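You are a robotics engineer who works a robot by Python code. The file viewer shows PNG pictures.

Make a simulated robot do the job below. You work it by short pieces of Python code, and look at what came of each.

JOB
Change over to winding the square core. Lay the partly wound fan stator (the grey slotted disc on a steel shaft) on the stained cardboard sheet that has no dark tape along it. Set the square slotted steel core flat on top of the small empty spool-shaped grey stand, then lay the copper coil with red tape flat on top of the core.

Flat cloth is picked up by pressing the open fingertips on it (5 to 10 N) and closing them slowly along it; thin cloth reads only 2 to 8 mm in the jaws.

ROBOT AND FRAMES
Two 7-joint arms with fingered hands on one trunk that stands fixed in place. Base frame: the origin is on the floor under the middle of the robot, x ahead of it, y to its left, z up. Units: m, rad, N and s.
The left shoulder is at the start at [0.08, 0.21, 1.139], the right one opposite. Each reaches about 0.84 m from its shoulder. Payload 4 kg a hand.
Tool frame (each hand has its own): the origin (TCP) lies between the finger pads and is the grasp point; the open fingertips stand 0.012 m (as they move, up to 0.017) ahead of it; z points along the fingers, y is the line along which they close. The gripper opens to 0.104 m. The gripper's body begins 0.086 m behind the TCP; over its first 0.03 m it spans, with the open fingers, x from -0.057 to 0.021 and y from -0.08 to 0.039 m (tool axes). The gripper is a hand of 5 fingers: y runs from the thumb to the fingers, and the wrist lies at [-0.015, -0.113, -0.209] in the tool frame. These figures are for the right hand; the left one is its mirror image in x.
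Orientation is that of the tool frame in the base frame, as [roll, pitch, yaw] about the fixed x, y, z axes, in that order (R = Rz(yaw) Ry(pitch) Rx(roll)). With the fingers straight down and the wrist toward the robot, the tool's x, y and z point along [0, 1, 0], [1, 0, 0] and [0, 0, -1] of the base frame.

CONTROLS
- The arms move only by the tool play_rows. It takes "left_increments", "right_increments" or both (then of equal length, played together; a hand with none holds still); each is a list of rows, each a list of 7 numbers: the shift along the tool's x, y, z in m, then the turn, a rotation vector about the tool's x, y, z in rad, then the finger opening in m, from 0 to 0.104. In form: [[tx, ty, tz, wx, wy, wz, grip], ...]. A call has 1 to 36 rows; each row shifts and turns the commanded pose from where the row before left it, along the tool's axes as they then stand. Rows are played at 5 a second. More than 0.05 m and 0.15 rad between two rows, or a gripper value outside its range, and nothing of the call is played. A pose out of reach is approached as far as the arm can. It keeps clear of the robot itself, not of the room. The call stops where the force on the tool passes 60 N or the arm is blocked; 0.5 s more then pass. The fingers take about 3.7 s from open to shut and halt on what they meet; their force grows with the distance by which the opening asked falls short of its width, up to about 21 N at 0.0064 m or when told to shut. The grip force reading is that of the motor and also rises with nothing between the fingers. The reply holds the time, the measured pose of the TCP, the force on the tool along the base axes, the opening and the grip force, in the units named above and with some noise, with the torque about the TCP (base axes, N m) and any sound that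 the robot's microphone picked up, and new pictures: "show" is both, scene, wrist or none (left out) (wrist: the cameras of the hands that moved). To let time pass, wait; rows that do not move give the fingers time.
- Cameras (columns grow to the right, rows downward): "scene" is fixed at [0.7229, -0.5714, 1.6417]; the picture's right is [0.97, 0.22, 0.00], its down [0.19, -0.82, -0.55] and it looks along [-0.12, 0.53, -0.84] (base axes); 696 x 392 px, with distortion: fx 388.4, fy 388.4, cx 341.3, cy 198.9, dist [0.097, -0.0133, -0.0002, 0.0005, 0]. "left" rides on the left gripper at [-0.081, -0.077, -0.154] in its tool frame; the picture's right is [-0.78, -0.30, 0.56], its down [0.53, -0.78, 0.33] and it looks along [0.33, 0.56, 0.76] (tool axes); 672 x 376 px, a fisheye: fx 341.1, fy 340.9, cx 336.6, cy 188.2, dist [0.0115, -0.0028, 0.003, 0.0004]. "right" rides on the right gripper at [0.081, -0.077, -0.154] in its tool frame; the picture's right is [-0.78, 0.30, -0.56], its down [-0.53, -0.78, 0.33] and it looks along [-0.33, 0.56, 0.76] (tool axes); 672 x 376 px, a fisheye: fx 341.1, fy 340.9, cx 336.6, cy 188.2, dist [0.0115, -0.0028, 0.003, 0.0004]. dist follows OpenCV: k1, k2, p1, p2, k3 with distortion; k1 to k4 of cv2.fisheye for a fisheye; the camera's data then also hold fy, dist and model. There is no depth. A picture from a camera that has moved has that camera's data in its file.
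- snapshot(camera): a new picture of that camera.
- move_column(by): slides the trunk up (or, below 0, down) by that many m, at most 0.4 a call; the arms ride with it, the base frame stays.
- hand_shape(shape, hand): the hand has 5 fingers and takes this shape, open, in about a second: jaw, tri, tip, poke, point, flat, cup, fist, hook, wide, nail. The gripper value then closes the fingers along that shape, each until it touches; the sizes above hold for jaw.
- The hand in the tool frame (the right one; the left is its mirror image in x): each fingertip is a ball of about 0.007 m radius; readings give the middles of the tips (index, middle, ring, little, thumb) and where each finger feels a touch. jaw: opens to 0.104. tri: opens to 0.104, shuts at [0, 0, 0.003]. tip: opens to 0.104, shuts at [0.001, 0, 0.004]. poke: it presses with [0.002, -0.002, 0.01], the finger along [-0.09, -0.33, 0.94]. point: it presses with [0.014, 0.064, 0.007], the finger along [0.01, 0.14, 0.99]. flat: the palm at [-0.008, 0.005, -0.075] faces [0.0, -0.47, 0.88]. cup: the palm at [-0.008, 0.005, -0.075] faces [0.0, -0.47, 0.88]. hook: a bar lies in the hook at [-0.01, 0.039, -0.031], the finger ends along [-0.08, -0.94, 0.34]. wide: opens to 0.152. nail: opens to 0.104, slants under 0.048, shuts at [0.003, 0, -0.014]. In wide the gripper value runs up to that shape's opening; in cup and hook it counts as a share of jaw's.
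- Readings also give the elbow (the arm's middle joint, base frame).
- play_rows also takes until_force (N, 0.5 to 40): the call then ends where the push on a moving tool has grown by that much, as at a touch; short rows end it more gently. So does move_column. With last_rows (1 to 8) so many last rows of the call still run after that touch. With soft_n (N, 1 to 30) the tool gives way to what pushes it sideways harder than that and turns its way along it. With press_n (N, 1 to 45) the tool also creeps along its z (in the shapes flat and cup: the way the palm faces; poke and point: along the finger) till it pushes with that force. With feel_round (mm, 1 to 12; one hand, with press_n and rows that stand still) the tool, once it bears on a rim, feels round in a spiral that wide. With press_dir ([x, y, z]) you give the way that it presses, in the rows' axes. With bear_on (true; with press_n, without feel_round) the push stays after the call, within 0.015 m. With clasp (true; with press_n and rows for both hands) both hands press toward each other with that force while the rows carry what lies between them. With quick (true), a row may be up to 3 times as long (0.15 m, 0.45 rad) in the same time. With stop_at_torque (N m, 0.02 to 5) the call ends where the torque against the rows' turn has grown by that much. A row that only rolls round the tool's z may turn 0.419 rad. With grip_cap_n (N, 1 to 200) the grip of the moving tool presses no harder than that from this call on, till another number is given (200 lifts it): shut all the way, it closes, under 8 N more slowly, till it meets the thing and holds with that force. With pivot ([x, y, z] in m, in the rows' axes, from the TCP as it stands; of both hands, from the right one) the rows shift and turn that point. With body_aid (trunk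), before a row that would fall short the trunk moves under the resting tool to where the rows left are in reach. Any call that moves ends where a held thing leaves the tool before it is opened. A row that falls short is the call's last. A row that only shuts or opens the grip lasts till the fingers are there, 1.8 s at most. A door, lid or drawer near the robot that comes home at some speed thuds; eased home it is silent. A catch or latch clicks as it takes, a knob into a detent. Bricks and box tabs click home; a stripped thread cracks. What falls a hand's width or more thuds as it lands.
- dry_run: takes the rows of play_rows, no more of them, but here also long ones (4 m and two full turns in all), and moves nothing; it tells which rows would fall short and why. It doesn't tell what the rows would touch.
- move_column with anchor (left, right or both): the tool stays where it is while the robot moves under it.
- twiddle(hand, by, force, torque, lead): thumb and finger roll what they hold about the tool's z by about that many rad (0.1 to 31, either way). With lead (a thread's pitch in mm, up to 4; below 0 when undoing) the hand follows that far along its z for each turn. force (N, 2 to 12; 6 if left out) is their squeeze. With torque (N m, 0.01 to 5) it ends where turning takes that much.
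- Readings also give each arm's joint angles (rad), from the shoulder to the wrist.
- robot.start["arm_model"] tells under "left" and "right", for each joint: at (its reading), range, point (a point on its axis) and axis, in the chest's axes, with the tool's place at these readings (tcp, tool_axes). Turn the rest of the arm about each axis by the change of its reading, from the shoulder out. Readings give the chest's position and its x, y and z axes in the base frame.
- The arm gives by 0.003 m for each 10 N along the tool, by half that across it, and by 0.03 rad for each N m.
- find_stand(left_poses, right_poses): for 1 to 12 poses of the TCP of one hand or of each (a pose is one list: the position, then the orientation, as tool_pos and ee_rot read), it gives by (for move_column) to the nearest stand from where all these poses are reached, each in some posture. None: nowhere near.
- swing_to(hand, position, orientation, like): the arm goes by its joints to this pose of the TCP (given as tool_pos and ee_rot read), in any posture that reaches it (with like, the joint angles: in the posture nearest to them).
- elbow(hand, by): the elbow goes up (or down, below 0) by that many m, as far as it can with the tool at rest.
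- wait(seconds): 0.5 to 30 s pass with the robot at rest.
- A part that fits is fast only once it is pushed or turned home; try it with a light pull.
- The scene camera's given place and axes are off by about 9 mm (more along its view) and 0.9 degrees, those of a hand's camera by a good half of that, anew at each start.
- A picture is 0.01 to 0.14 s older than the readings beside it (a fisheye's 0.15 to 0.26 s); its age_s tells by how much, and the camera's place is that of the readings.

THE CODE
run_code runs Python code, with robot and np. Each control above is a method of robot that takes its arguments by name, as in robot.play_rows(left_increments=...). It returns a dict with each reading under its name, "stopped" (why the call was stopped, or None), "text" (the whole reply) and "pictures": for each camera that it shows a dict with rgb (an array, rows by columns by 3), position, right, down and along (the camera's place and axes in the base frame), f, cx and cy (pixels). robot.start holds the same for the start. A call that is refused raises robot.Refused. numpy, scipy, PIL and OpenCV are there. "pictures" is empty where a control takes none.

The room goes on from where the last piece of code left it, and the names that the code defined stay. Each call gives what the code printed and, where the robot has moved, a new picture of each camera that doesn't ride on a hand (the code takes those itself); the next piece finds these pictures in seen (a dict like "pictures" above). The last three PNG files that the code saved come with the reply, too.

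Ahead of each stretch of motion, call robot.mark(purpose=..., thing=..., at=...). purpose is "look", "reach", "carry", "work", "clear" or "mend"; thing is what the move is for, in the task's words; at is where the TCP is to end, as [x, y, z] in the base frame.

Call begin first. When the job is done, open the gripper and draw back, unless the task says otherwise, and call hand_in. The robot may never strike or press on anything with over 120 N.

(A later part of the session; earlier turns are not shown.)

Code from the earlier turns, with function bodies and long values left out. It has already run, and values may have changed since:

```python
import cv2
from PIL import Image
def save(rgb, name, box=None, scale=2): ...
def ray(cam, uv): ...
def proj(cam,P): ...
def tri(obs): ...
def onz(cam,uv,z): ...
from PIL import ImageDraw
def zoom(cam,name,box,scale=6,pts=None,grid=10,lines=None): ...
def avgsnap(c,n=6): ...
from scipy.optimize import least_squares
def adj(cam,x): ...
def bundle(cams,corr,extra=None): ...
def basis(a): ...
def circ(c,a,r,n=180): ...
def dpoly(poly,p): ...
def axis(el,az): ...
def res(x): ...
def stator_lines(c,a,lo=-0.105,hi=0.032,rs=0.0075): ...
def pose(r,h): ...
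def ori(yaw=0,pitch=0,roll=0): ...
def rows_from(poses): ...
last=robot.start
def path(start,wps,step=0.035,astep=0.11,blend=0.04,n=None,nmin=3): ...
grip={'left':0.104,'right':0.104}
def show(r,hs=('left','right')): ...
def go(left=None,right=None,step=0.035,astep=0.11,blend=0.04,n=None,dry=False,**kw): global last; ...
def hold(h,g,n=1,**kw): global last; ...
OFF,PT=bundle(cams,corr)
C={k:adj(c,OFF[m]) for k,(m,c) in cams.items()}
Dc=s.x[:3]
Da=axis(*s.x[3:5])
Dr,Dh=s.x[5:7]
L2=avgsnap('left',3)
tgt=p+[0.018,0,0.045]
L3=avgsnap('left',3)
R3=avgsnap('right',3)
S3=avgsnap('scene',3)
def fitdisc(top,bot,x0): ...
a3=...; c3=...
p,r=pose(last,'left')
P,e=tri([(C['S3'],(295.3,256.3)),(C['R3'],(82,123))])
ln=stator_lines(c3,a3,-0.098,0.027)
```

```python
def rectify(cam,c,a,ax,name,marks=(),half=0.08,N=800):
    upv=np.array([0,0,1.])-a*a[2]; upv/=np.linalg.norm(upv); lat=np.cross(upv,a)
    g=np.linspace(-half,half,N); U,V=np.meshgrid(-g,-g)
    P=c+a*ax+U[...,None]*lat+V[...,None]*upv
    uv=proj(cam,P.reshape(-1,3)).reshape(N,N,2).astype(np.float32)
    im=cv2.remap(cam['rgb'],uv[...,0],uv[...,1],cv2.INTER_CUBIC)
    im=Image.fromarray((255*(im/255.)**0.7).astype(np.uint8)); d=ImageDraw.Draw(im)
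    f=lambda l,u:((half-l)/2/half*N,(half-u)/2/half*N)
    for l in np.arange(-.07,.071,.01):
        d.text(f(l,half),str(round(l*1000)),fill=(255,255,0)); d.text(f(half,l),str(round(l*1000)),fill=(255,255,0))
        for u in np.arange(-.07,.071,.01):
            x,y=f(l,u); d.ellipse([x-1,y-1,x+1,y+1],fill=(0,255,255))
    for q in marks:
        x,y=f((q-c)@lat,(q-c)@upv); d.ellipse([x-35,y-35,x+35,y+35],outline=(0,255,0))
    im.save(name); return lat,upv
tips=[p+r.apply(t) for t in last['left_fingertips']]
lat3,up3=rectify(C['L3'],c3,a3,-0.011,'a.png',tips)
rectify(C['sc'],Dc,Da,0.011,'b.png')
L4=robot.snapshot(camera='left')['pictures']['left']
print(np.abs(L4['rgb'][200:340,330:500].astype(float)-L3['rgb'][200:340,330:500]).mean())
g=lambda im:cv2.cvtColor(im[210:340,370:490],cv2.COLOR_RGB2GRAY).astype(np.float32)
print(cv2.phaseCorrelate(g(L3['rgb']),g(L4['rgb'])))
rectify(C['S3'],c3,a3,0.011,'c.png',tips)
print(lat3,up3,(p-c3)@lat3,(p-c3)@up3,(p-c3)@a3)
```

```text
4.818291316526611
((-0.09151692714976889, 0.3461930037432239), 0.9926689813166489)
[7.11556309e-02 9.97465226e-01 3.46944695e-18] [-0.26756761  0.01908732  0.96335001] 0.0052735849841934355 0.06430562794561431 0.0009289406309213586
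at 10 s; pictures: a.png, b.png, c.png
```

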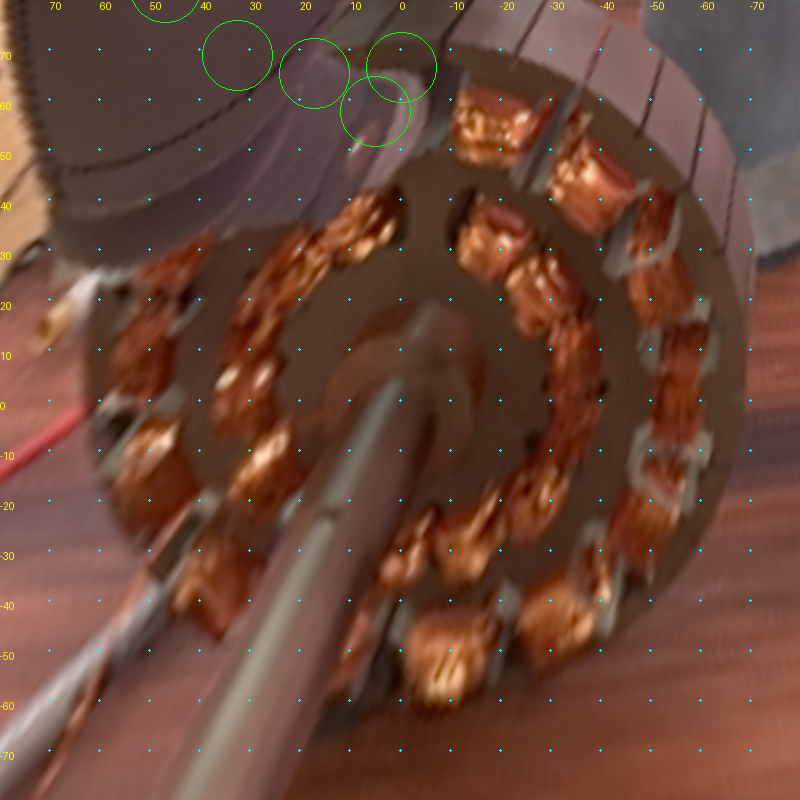

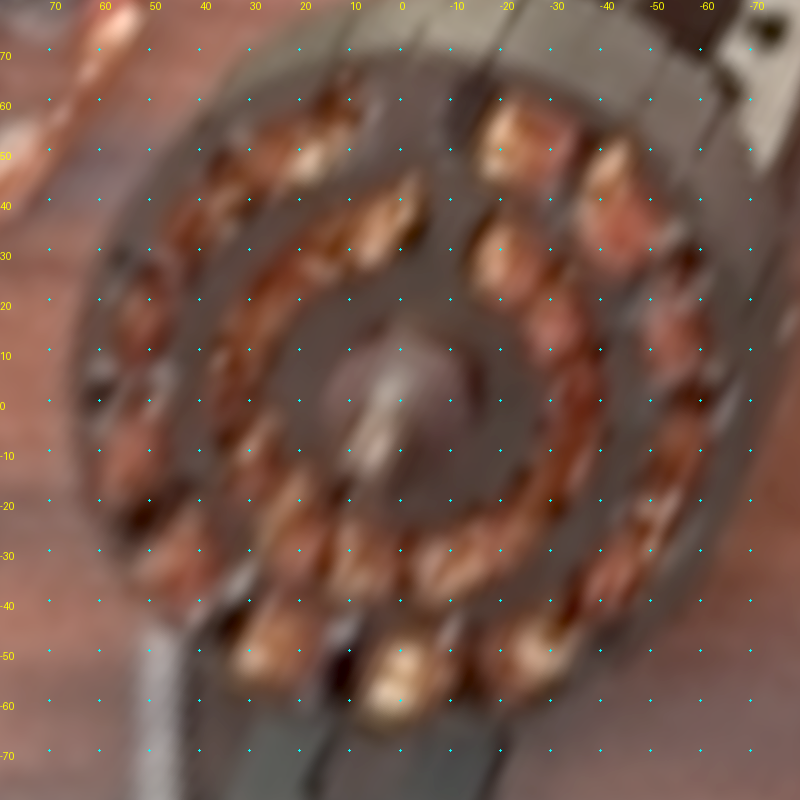

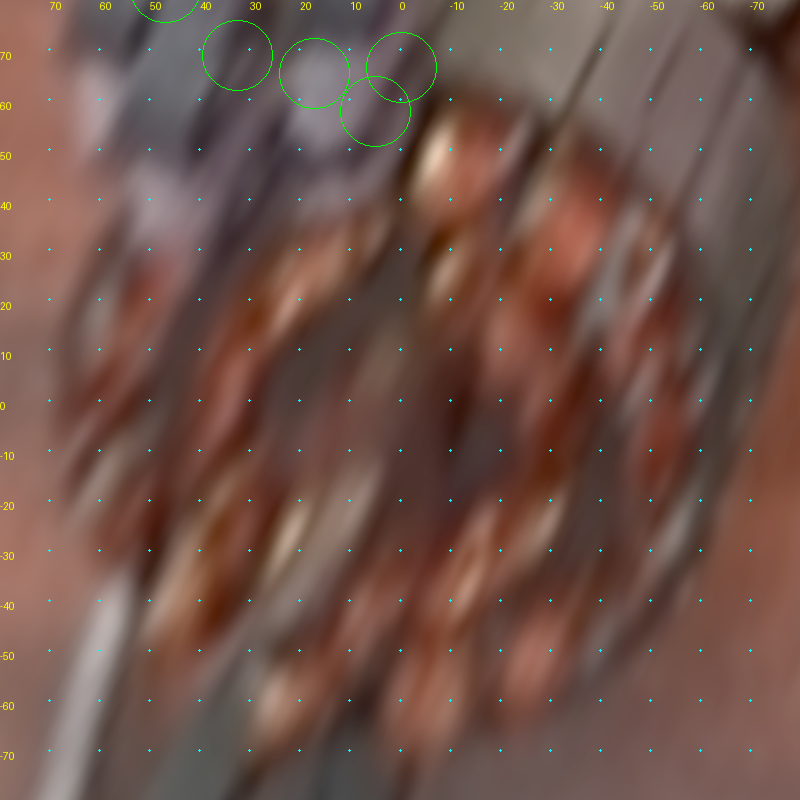

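```python
p,r=pose(last,'left')
t1=p+[-0.014,0.003,-0.001]; t2=p+[-0.015,0.003,-0.012]
robot.mark(purpose='mend',thing='partly wound fan stator',at=(t2+[-0.018,0,-0.004]).tolist())
go(left=[(t1,r,0.0),(t2,r,0.0)],step=0.004,blend=0.003,until_force=5)
L4=avgsnap('left',2); R4=avgsnap('right',2)
save(L4['rgb'],'L1.png'); save(R4['rgb'],'R1.png',(0,0,336,188),4)
```

```text
t 11.9 stopped stopped in row 8 (left hand): the force on the tool changed by as much as was asked; the commanded pose now lies on the row's line, as far along as the tool got
left_tool_pos: [0.5987, -0.2147, 0.8897]
left_ee_rot: [2.506, 0.001, 1.545]
left_force: [-1.2, -0.8, -5.4]
left_wrist_torque: [0.04, 0.1, -0.02]
left_finger_gap: 0.0124
left_gripper_force: 20.9
left_shape: jaw
left_fingertips: [[-0.0067, 0.0113, 0.004], [0.0107, 0.0131, 0.0025], [0.0275, 0.0112, -0.0002], [0.0414, 0.0153, -0.0134], [0.0001, -0.0139, 0.0018]]
left_touch: [[-0.0055, 0.0077, 0.0012], [0.0104, 0.0078, 0.0022], [0.0239, 0.0081, 0.0046], -, [-0.0009, -0.0093, 0.0034]]
left_joint angles: [-1.005, 0.84, 0.168, 0.906, -1.206, -0.951, 1.14]
left_elbow: [0.1923, 0.0322, 0.9233]
left joints allow a turn about the tool's z of: [2.443, -0.698]
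chest position: [0.0037, -0.0035, 1.1377]
stopped in row 8 (left hand): the force on the tool changed by as much as was asked; the commanded pose now lies on the row's line, as far along as the tool got
at 12 s; pictures: scene, L1.png, R1.png
```

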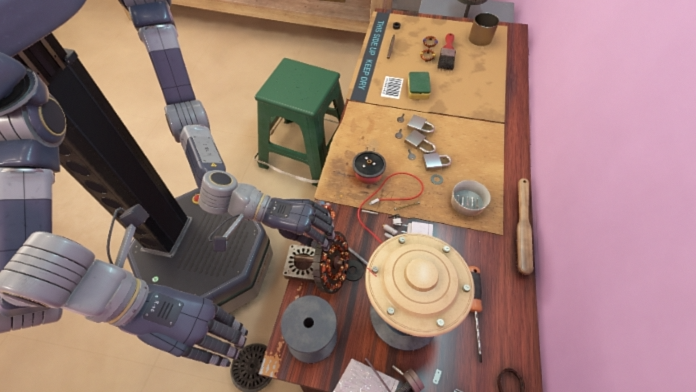

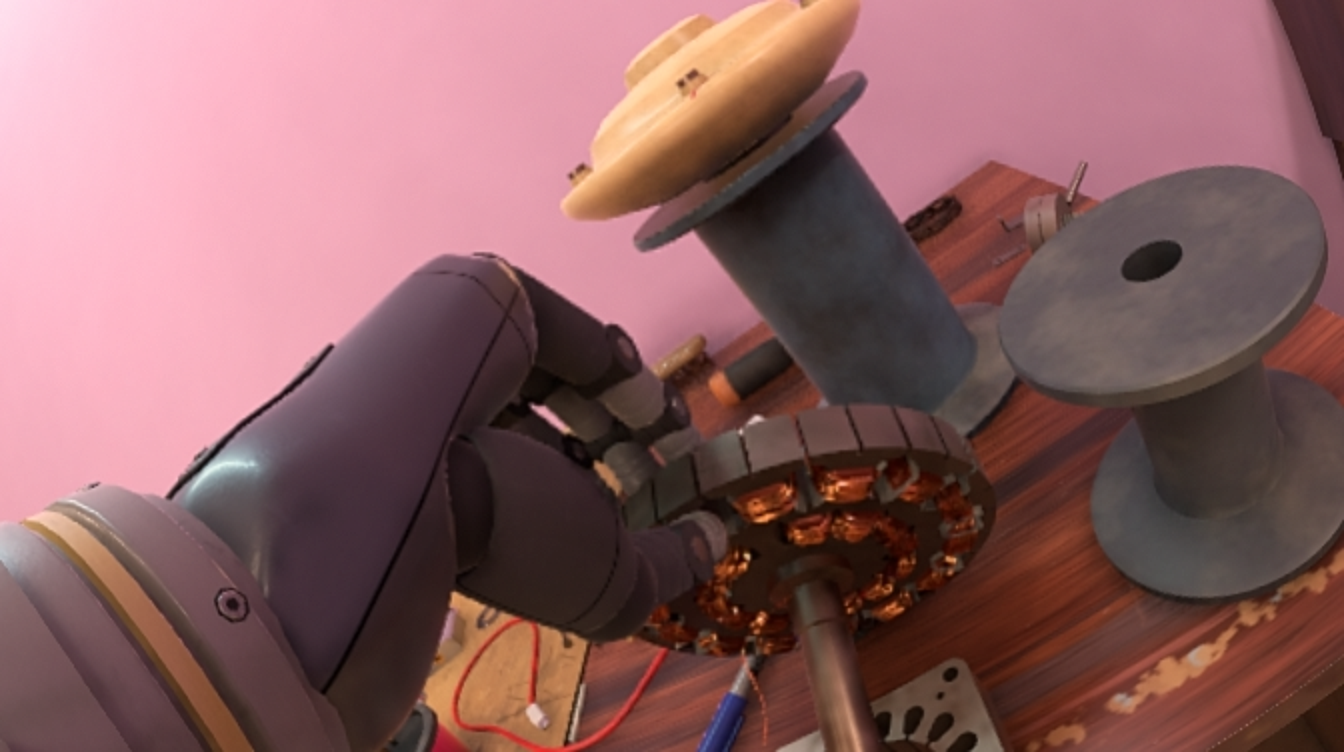

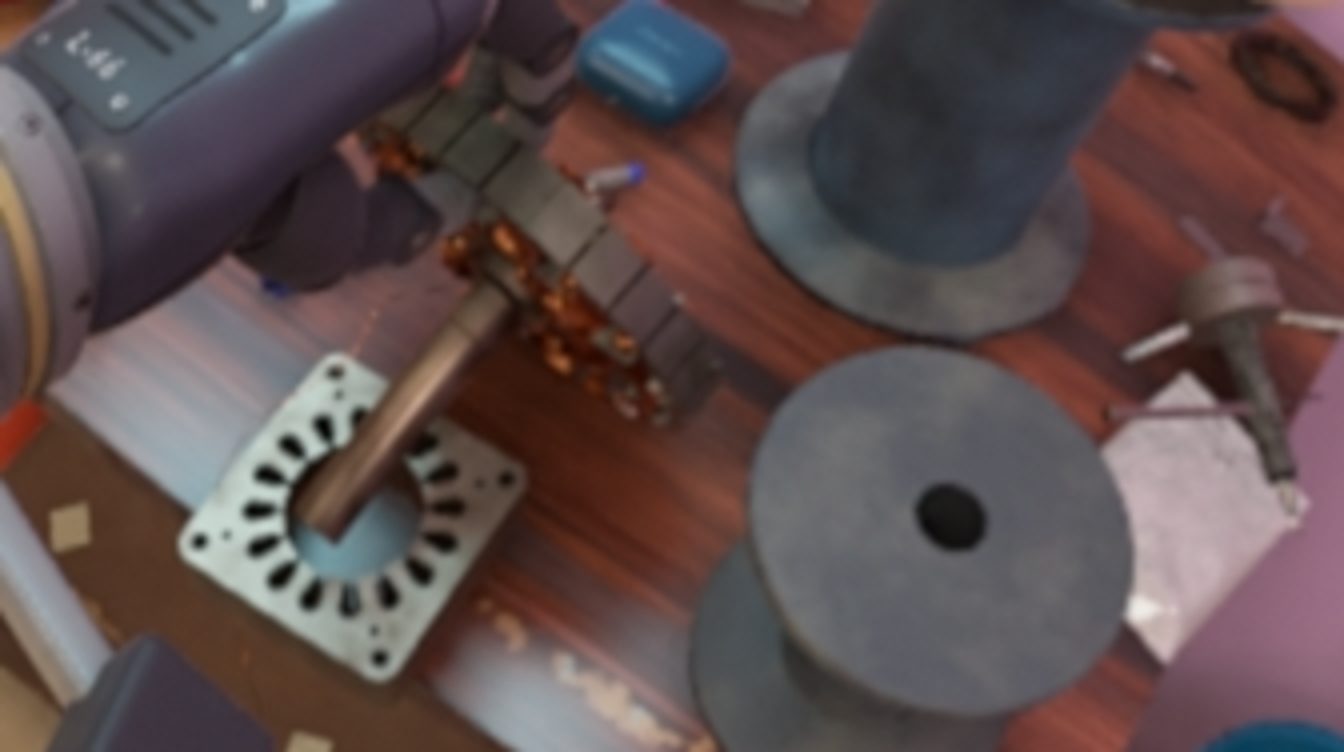

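```python
S4=avgsnap('scene',3)
C['S4']=adj(S4,OFF['scene']); C['L4']=adj(L4,OFF['left']); C['R4']=adj(R4,OFF['right'])
zoom(C['S4'],'a.png',(270,190,380,300),8)
zoom(C['L4'],'b.png',(290,170,520,376),5)
zoom(C['R4'],'c.png',(40,0,210,180),6)
```

```text
at 12 s; pictures: a.png, b.png, c.png
```

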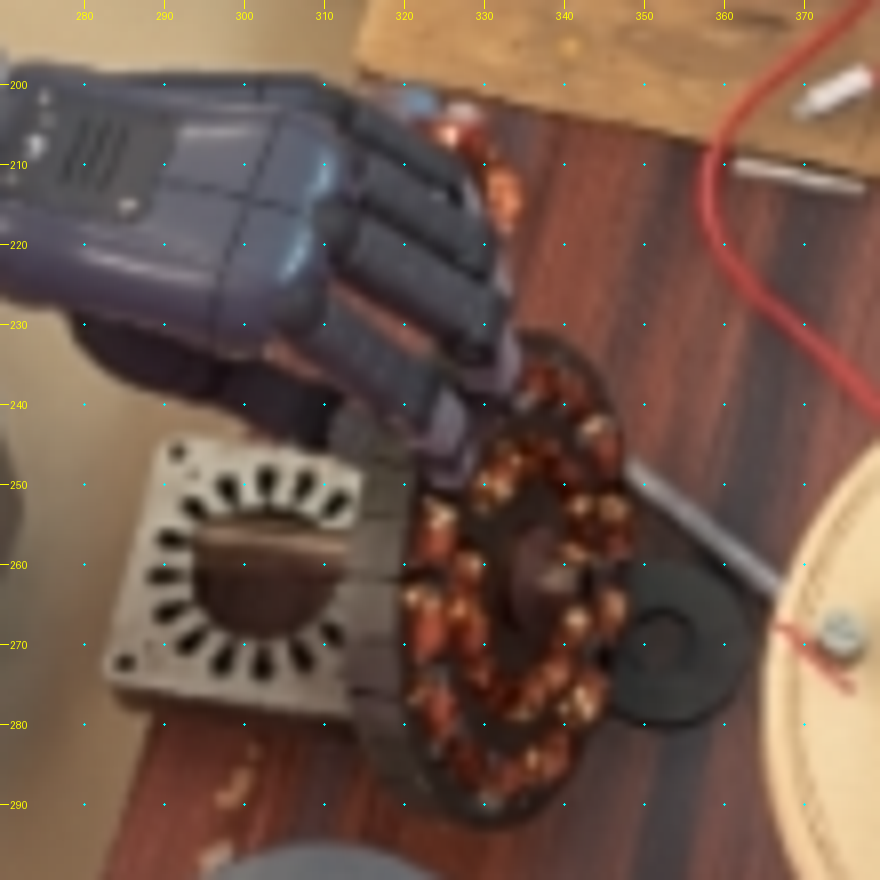

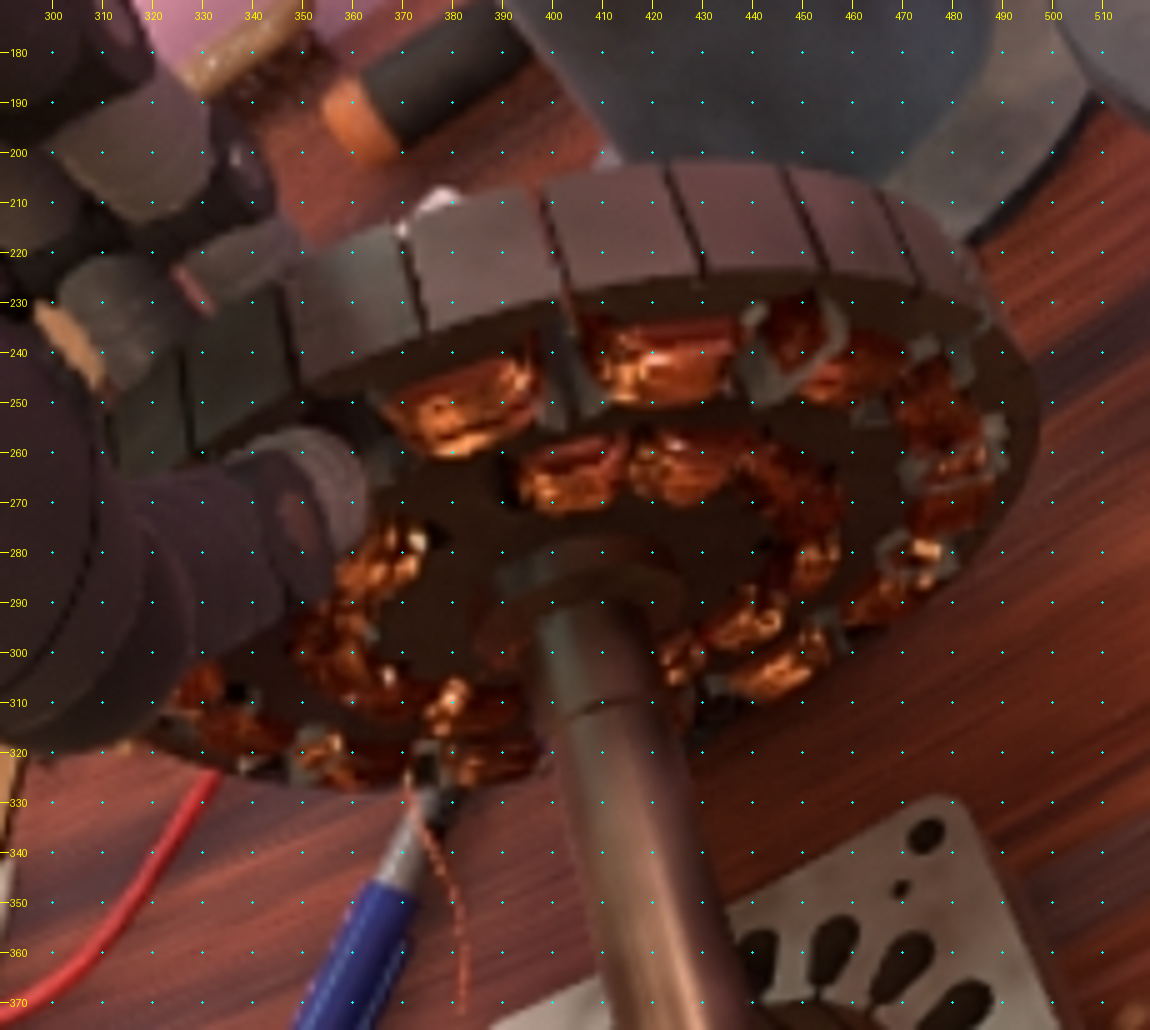

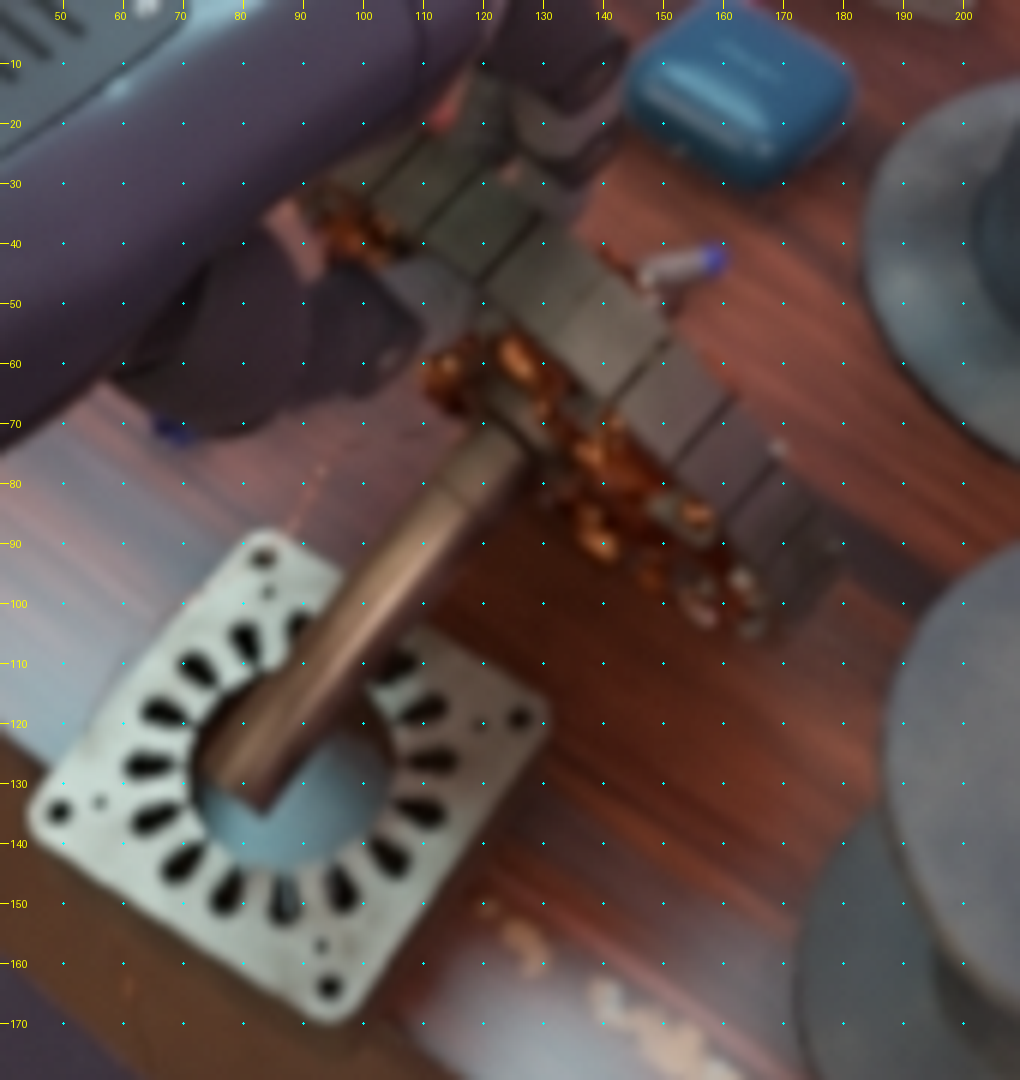

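```python
c4,a4=fitdisc({'L4':[(325,239),(345,226),(370,214.5),(397,206),(422.5,201.7),(446,202.5),(465,208)],'R4':[(129,35),(140,44.5),(151,56),(161.5,65.5),(180,93)],'S4':[(321.5,248),(320,262),(320,276),(331,293),(337,231),(347,246)]},
 {'L4':[(328,260),(349,247.5),(374.5,236),(403,227.5),(430,223.5),(455,223),(474,227),(490,237),(497.5,255),(490,277),(468,296),(320,317),(350,327.5)],'R4':[(110,39),(119,46.5),(130,56),(140.5,66.5),(150,77),(159,87),(166,106)],'S4':[(313,261.5),(312.5,270),(313,276),(314.5,250.5)]},[0.625,-0.22,0.83,0.35,-0.1])
p,r=pose(last,'left')
for t in last['left_fingertips']:
    q=p+r.apply(t)-c4; print('axial',(q@a4).round(4),'radial',np.linalg.norm(q-(q@a4)*a4).round(4))
print('tip',c4-0.0975*a4)
print('ring',onz(C['S4'],(352.3,269.5),.76),onz(C['S4'],(363,269.5),.76),onz(C['S4'],(353,280.5),.757))
# paint chips on the table top
print(tri([(C['L1'],(547,314)),(C['R1'],(141,165.5)),(C['R0'],(234.6,227.5)),(C['sc'],(296.3,296.5))]))
print(tri([(C['L1'],(524,329)),(C['R0'],(220.5,219)),(C['sc'],(298.7,288))]))
# core bottom edge
for z in (.755,.758,.761): print(z,onz(C['sc'],(300,279.5),z),onz(C['sc'],(300,277.2),.7777), onz(C['L0'],(598,162),z),onz(C['L0'],(600,157),.7777))
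```

```text
[ 0.6207 -0.2234  0.8291  0.3942 -0.0733] 36.00053454716916 [22.58461182 -4.19890592]
lowest [ 0.63954582 -0.22519871  0.76267813]
axial 0.0146 radial 0.0633
axial 0.0152 radial 0.068
axial 0.012 radial 0.0765
axial 0.0122 radial 0.0954
axial -0.0107 radial 0.0599
tip [ 0.53094031 -0.21681345  0.79165229]
ring [ 0.66765636 -0.20181614  0.76      ] [ 0.69271101 -0.19593854  0.76      ] [ 0.67491384 -0.22726583  0.757     ]
(array([ 0.55537936, -0.29358866,  0.75592347]), [0.0002, 0.0003, 0.0005, 0.0007])
(array([ 0.55476837, -0.27259914,  0.75519396]), [0.0004, 0.0006, 0.0008])
0.755 [ 0.55131448 -0.25251559  0.755     ] [ 0.5542213  -0.25527734  0.7777    ] [ 0.54596321 -0.17493319  0.755     ] [ 0.54350996 -0.17328701  0.7777    ]
0.758 [ 0.55191076 -0.25359002  0.758     ] [ 0.5542213  -0.25527734  0.7777    ] [ 0.54515991 -0.17387385  0.758     ] [ 0.54350996 -0.17328701  0.7777    ]
0.761 [ 0.55250705 -0.25466445  0.761     ] [ 0.5542213  -0.25527734  0.7777    ] [ 0.54435661 -0.17281452  0.761     ] [ 0.54350996 -0.17328701  0.7777    ]
at 12 s; pictures: none, as the robot has not moved
```

```python
C['L2']=adj(L2,OFF['left'])
def bright(cam,g=0.55):
    c=dict(cam); c['rgb']=(255*(cam['rgb']/255.)**g).astype(np.uint8); return c
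P,e=tri([(C['S4'],(352.5,269.5)),(C['L0'],(557.5,85.5))]); print(P,e)
def mosaic(items,name,cols=3):
    ims=[]
    for cam,box,sc_,kw in items:
        zoom(cam,'/tmp/t.jpg',box,sc_,**kw); ims.append(Image.open('/tmp/t.jpg').copy())
    w=max(i.width for i in ims); h=max(i.height for i in ims)
    M=Image.new('RGB',(w*cols,h*((len(ims)+cols-1)//cols)))
    for k,i in enumerate(ims): M.paste(i,((k%cols)*w,(k//cols)*h))
    M.save(name)
def around(cam,P,half):
    u,v=proj(cam,P)[0]; return (int(u-half),int(v-half),int(u-half)+2*half,int(v-half)+2*half)
rc=np.array([0.668,-0.202,0.761])
for nm,kw in (('a.png',{}),('b.png',dict(lines=[circ(rc,[0,0,1],0.025),circ(rc-[0,0,0.005],[0,0,1],0.025)],pts=[[0.6395,-0.2252,0.7627]]))):
    mosaic([(bright(C[k]),around(C[k],rc,h),int(240/h),kw) for k,h in (('S3',20),('L0',30),('R1',30),('L1',40),('L2',48),('L4',48))],nm)
```

```text
[ 0.66872719 -0.20202323  0.76175204] [0.0006, 0.0006]
at 12 s; pictures: a.png, b.png
```

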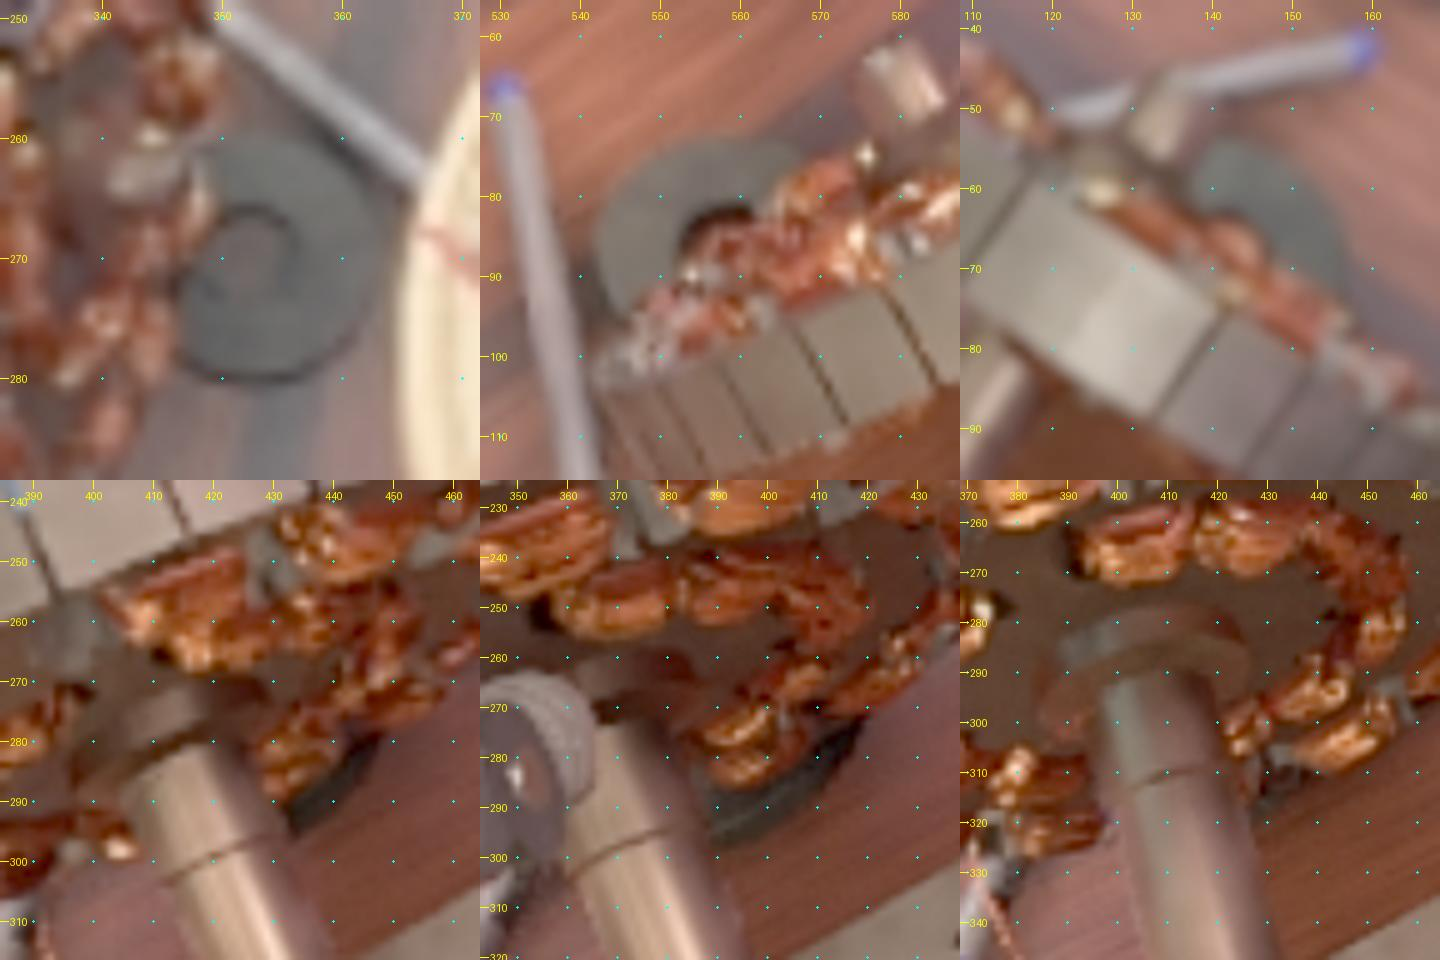

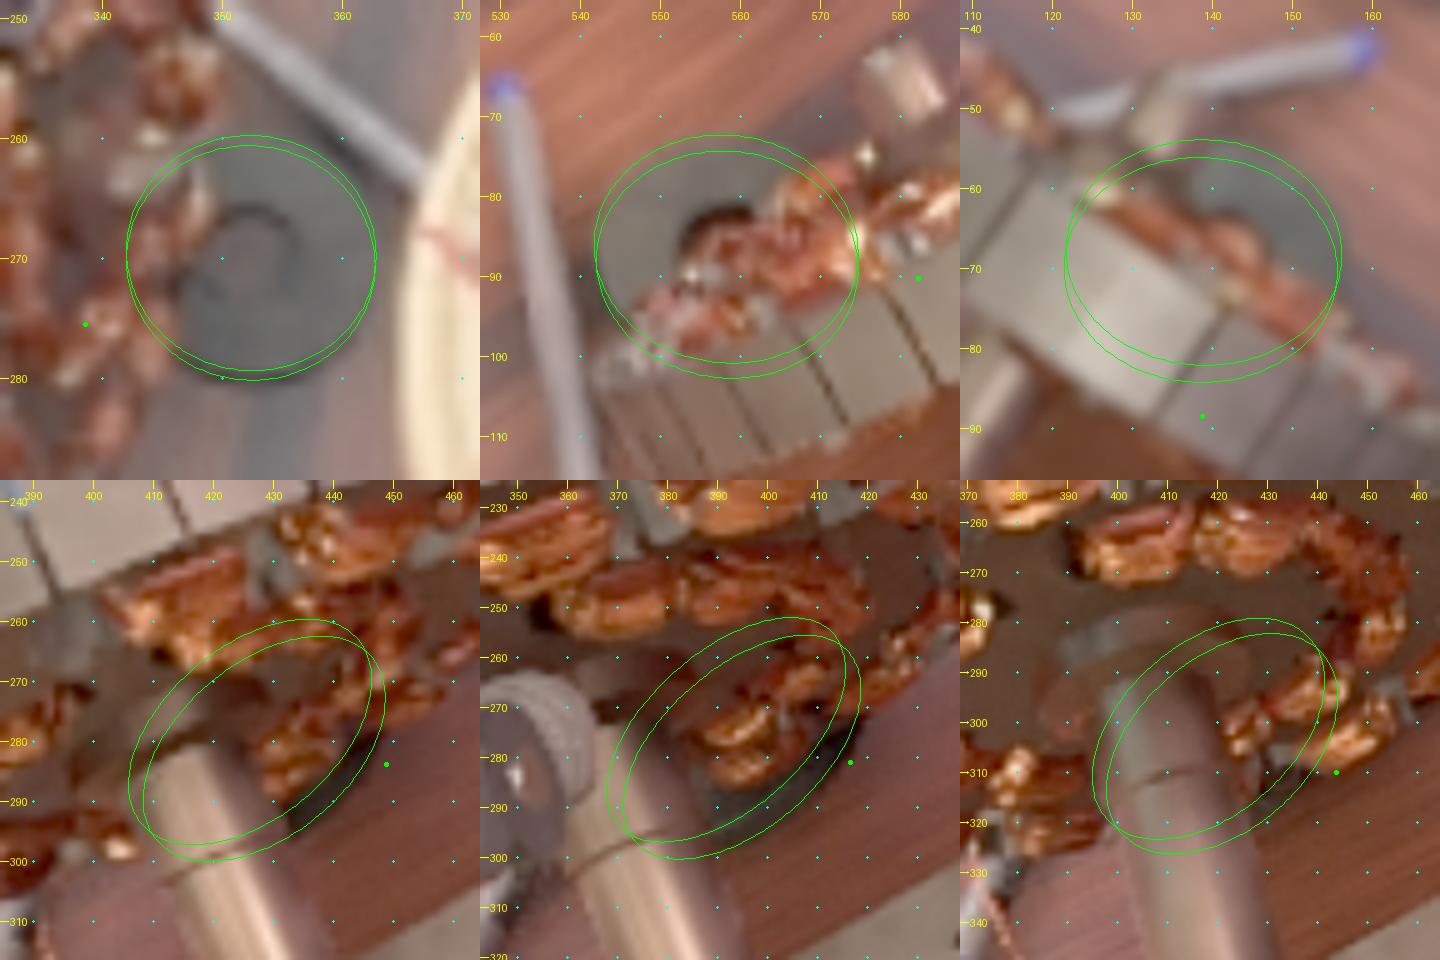

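```python
for k,obs in (('L4',{'coreFR':(474.8,336.5),'standhole':(575.3,130.2),'farcorner':(495,80)}),('L3',{'coreFR':(478.7,358.6),'standhole':(588.8,147.4),'farcorner':(498,83.3)}),('R4',{'coreFR':(126,119.2),'coreNR':(94.3,163.7),'coreFL':(83.3,92.3),'coreNL':(49.3,134.6)})):
    print(k,[(n,(proj(C[k],PT[n])[0]-uv).round(1).tolist()) for n,uv in obs.items()])
def slitpt(c,a,phi,k,side,r,h,d):
    upv=np.array([0,0,1.])-a*a[2]; upv/=np.linalg.norm(upv); lat=np.cross(upv,a)
    t=phi+k*d; return c+side*a*h/2+r*(np.cos(t)*upv-np.sin(t)*lat)
o0=[('L1',1,-2,[(348,257),(365,246),(385,234.5),(407,225),(428,218.5),(446,214.5),(461,213.3)]),('L1',-1,-2,[(356,277),(373.5,266),(394,256),(416,246),(437,238.8),(455.5,234),(470,231.5)]),
('R0',-1,-4,[(175,117),(184.5,124.3),(195,133.5),(207,142.5),(220.5,151.5),(233,159.5),(244.5,167)]),('R0',1,-4,[(184.5,103),(193.5,111),(204.3,119.8),(217,128.5),(230,138),(242,146.5),(253,153.5)]),
('L0',-1,-4,[(573.5,109.5),(585,103.3),(597,97.5),(608.5,91),(619,83.5),(628,77.3)]),('L0',1,-4,[(566,97),(577.5,91.5),(590,85),(601,77.5),(611.5,69.8),(620,63)]),('sc',-1,0,[(306.3,250)])]
o4=[('L4',1,0,[(345,226),(370,214.5),(397,206),(422.5,201.7),(446,202.5),(465,208)]),('L4',-1,-1,[(328,260),(349,247.5),(374.5,236),(403,227.5),(430,223.5),(455,223),(474,227)]),
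('R4',-1,-1,[(110,39),(119,46.5),(130,56),(140.5,66.5),(150,77),(159,87)]),('R4',1,0,[(129,35),(140,44.5),(151,56),(161.5,65.5)]),('S4',-1,2,[(313,261.5),(312.5,269.5),(313,276)])]
def rs(x,o,r,h,d):
    c=x[:3]; a=axis(x[3],x[4]); out=[]
    for cam,side,k0,ps in o:
        for i,uv in enumerate(ps): out.append(proj(C[cam],slitpt(c,a,x[5],k0+i,side,r,h,d))[0]-uv)
    return np.ravel(out)
def resall(x):
    r,h,d,Ls=x[12:16]; a=axis(x[9],x[10]); tip=x[6:9]-Ls*a
    return np.r_[rs(x[:6],o0,r,h,d),rs(x[6:12],o4,r,h,d),2*(proj(C['R4'],tip)[0]-(78.5,131)),2*(proj(C['S4'],tip)[0]-(293.8,258))]
s=least_squares(resall,np.r_[Dc,0.635,-0.02,0.2,c4,0.39,-0.07,0.1,Dr,Dh,np.radians(15),0.0975],x_scale=0.01,loss='soft_l1')
x=s.x; print(x.round(4),s.cost,np.degrees(x[[3,4,5,9,10,11,14]]).round(1)); print(s.fun.round(1))
for q in (x[:6],x[6:12]):
    a=axis(q[3],q[4]); B=circ(q[:3]-a*x[13]/2,a,x[12],720); print('lowest',B[B[:,2].argmin()],'tip',q[:3]-x[15]*a)
```

```text
L4 [('coreFR', [-1.6, 3.3]), ('standhole', [-0.2, 2.7]), ('farcorner', [0.3, 0.4])]
L3 [('coreFR', [-2.0, 2.5]), ('standhole', [-0.9, 3.6]), ('farcorner', [0.1, 0.8])]
R4 [('coreFR', [1.3, -0.5]), ('coreNR', [1.4, -0.3]), ('coreFL', [1.0, -0.5]), ('coreNL', [1.3, -0.4])]
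[ 0.6175 -0.2161  0.815   0.5865  0.0034  0.1222  0.6212 -0.2229  0.832
  0.4153 -0.0676  0.0606  0.0668  0.0155  0.2376  0.1001] 174.91779262049772 [33.6  0.2  7.  23.8 -3.9  3.5 13.6]
[ 4.6  3.9  2.2  3.4  0.7  3.5 -0.6  2.9 -0.8  1.6  0.1  1.   0.4  0.8
  3.4  2.4  1.2  2.3 -0.   1.  -0.6  0.6 -0.2 -0.4  0.4 -0.9  1.2 -0.6
  1.  -0.6 -0.7 -1.8 -0.7 -3.3 -0.3 -3.6 -0.6 -3.5 -0.2 -3.  -0.4 -3.3
 -0.   0.9 -0.9 -1.4 -1.1 -2.8 -1.3 -2.8 -1.2 -3.2 -0.5 -3.  -0.4 -2.4
  4.5 -4.1  4.2 -4.2  3.7 -5.6  3.1 -6.7  2.  -6.4  0.2 -6.5  4.8 -3.5
  4.3 -4.6  3.3 -5.6  3.2 -5.7  2.2 -5.1  1.  -4.4  3.1  0.5 -2.7 -0.6
 -2.5 -0.6 -1.7 -0.1 -0.   0.6  0.2  0.6 -0.2  0.  -2.7  1.1 -2.4  0.5
 -1.2  0.5 -0.4  0.6  1.1  0.3  0.6  0.9  0.4  1.   0.7 -0.5  2.1  0.2
  2.4  0.6  3.3  0.7  4.2  0.6  3.8  0.   3.  -0.1  3.2  0.2  3.4 -0.6
  2.9  0.5 -1.5  0.2 -1.  -0.2 -0.5  0.3  3.1  3.   0.8 -0.8]
lowest [ 0.64804067 -0.21603662  0.75509855] tip [ 0.53408258 -0.2163544   0.75962062]
lowest [ 0.64104742 -0.22412346  0.76770657] tip [ 0.52977235 -0.21672654  0.79158417]
at 12 s; pictures: none, as the robot has not moved
```

```python
def refit(cam,obs):
    def f(x):
        c=adj(cam,x); return np.r_[x/np.array([.0015]*3+[.003]*3),np.ravel([(proj(c,PT[n])[0]-uv)/0.4 for n,uv in obs.items()])]
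    s=least_squares(f,np.zeros(6),x_scale=0.001); c=adj(cam,s.x); print('refit',(c['position']-cam['position']).round(4),s.x[3:].round(4),round(s.cost,2)); return c
C['L4']=refit(adj(L4,OFF['left']),{'coreFR':(474.8,336.5),'standhole':(575.3,130.2),'farcorner':(495,80)})
C['R4']=dict(C['R1'],rgb=R4['rgb'])
def bestk(o,x,r,h,d):
    out=[]
    for cam,side,k0,ps in o:
        e=[np.abs(rs(x,[(cam,side,k,ps)],r,h,d)).mean() for k in range(-7,6)]
        out.append((cam,side,int(np.argmin(e))-7,ps))
    return out
d=2*np.pi/28
res_=[]
for o,x0 in ((o0,np.r_[Dc,0.635,-0.02,0]),(o4,np.r_[c4,0.39,-0.07,0])):
    best=None
    for phi in np.linspace(0,d,8,endpoint=False):
        x0[5]=phi; oo=bestk(o,x0,Dr,Dh,d)
        def f(x):
            out=rs(x,oo,Dr,Dh,d)
            if o is o4:
                tip=x[:3]-x[6]*axis(x[3],x[4]); out=np.r_[out,2*(proj(C['R4'],tip)[0]-(78.5,131)),2*(proj(C['S4'],tip)[0]-(293.8,258))]
            return out
        s=least_squares(f,np.r_[x0,0.0975],x_scale=0.01,loss='soft_l1')
        if best is None or s.cost<best[0].cost: best=(s,oo)
    s,oo=best; q=s.x; print([(c,k) for c,_,k,_ in oo],q.round(4),s.cost,np.degrees(q[3:6]).round(1))
    a=axis(q[3],q[4]); B=circ(q[:3]-a*Dh/2,a,Dr,720); print('lowest',B[B[:,2].argmin()],'tip',q[:3]-q[6]*a)
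    Sf=np.concatenate([circ(q[:3]+a*t,a,Dr,720) for t in np.linspace(-Dh/2,Dh/2,17)])
    m=np.hypot(Sf[:,0]-rc[0],Sf[:,1]-rc[1])<0.025; print('lowest over ring',Sf[m][Sf[m][:,2].argmin()])
    res_.append(q)
```

```text
refit [-0.0017  0.0019 -0.0001] [0.0006 0.0013 0.001 ] 1.87
[('L1', -2), ('L1', -2), ('R0', -4), ('R0', -4), ('L0', -5), ('L0', -5), ('sc', 0)] [ 0.6139 -0.2129  0.8215  0.6233 -0.0241  0.2254  0.0975] 8.180584978182374 [35.7 -1.4 12.9]
lowest [ 0.64738864 -0.21392614  0.76109424] tip [ 0.5347629  -0.21103627  0.76456705]
lowest over ring [ 0.64738864 -0.21392614  0.76109424]
[('L4', 0), ('L4', -1), ('R4', -1), ('R4', 0), ('S4', 2)] [ 0.6194 -0.2217  0.8257  0.3403 -0.0562  0.0438  0.0948] 10.257674482749838 [19.5 -3.2  2.5]
lowest [ 0.63463814 -0.22240581  0.75839921] tip [ 0.53017493 -0.21668337  0.79411945]
lowest over ring [ 0.64537263 -0.2122504   0.7629153 ]
at 12 s; pictures: none, as the robot has not moved
```

```python
p,r=pose(last,'left')
t1=p+[-0.013,0.001,-0.0055]
robot.mark(purpose='mend',thing='partly wound fan stator',at=t1.tolist())
go(left=[(t1,r,0.0)],step=0.004)
last=robot.play_rows(left_increments=[[0,0,0,0,0,0,g] for g in (0.018,0.024,0.030,0.042)]); grip['left']=0.042; show(last,('left',))
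L5=avgsnap('left',4); R5=avgsnap('right',3); S5=avgsnap('scene',3)
C['S5']=adj(S5,OFF['scene']); C['L5']=adj(L5,OFF['left']); C['R5']=dict(C['R1'],rgb=R5['rgb'])
zoom(C['S5'],'a.png',(270,190,380,300),8)
zoom(C['L5'],'b.png',(290,60,620,376),4)
zoom(C['R5'],'c.png',(40,0,210,180),6)
```

```text
t 13.2 stopped None
left_tool_pos: [0.5856, -0.2135, 0.8844]
left_ee_rot: [2.503, 0.0, 1.546]
left_force: [-2.2, 0.0, -4.5]
left_wrist_torque: [0.1, -0.02, -0.01]
left_finger_gap: 0.0123
left_gripper_force: 21.2
left_shape: jaw
left_fingertips: [[-0.0067, 0.0113, 0.004], [0.0107, 0.0131, 0.0025], [0.0275, 0.0112, -0.0002], [0.0414, 0.0153, -0.0134], [0.0001, -0.0139, 0.0018]]
left_touch: [[-0.0037, 0.0079, 0.0021], [0.011, 0.0087, 0.0015], [0.0253, 0.0082, 0.0039], -, [-0.0021, -0.0085, 0.0033]]
left_joint angles: [-1.026, 0.805, 0.162, 0.946, -1.208, -0.97, 1.145]
left_elbow: [0.1812, 0.0338, 0.9152]
left joints allow a turn about the tool's z of: [2.618, -0.873]
chest position: [0.0034, -0.0034, 1.1378]
t 15.9 stopped None
left_tool_pos: [0.5852, -0.2133, 0.8844]
left_ee_rot: [2.505, 0.003, 1.548]
left_force: [-0.5, -0.5, -0.2]
left_mean force: [-1.26, -0.23, -1.39]
left_wrist_torque: [-0.03, -0.02, -0.02]
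left_finger_gap: 0.0422
left_gripper_force: 0.1
left_shape: jaw
left_fingertips: [[-0.006, 0.0279, 0.0046], [0.0106, 0.0271, 0.0035], [0.0273, 0.028, -0.0001], [0.0416, 0.0311, -0.0137], [-0.0001, -0.03, 0.0029]]
left_touch: [-, -, -, -, [0.0032, -0.0252, 0.0061]]
left_joint angles: [-1.026, 0.805, 0.162, 0.948, -1.206, -0.97, 1.145]
left_elbow: [0.1812, 0.0338, 0.9152]
left joints allow a turn about the tool's z of: [2.618, -0.873]
chest position: [0.002, -0.0017, 1.1378]
at 16 s; pictures: scene, a.png, b.png, c.png
```

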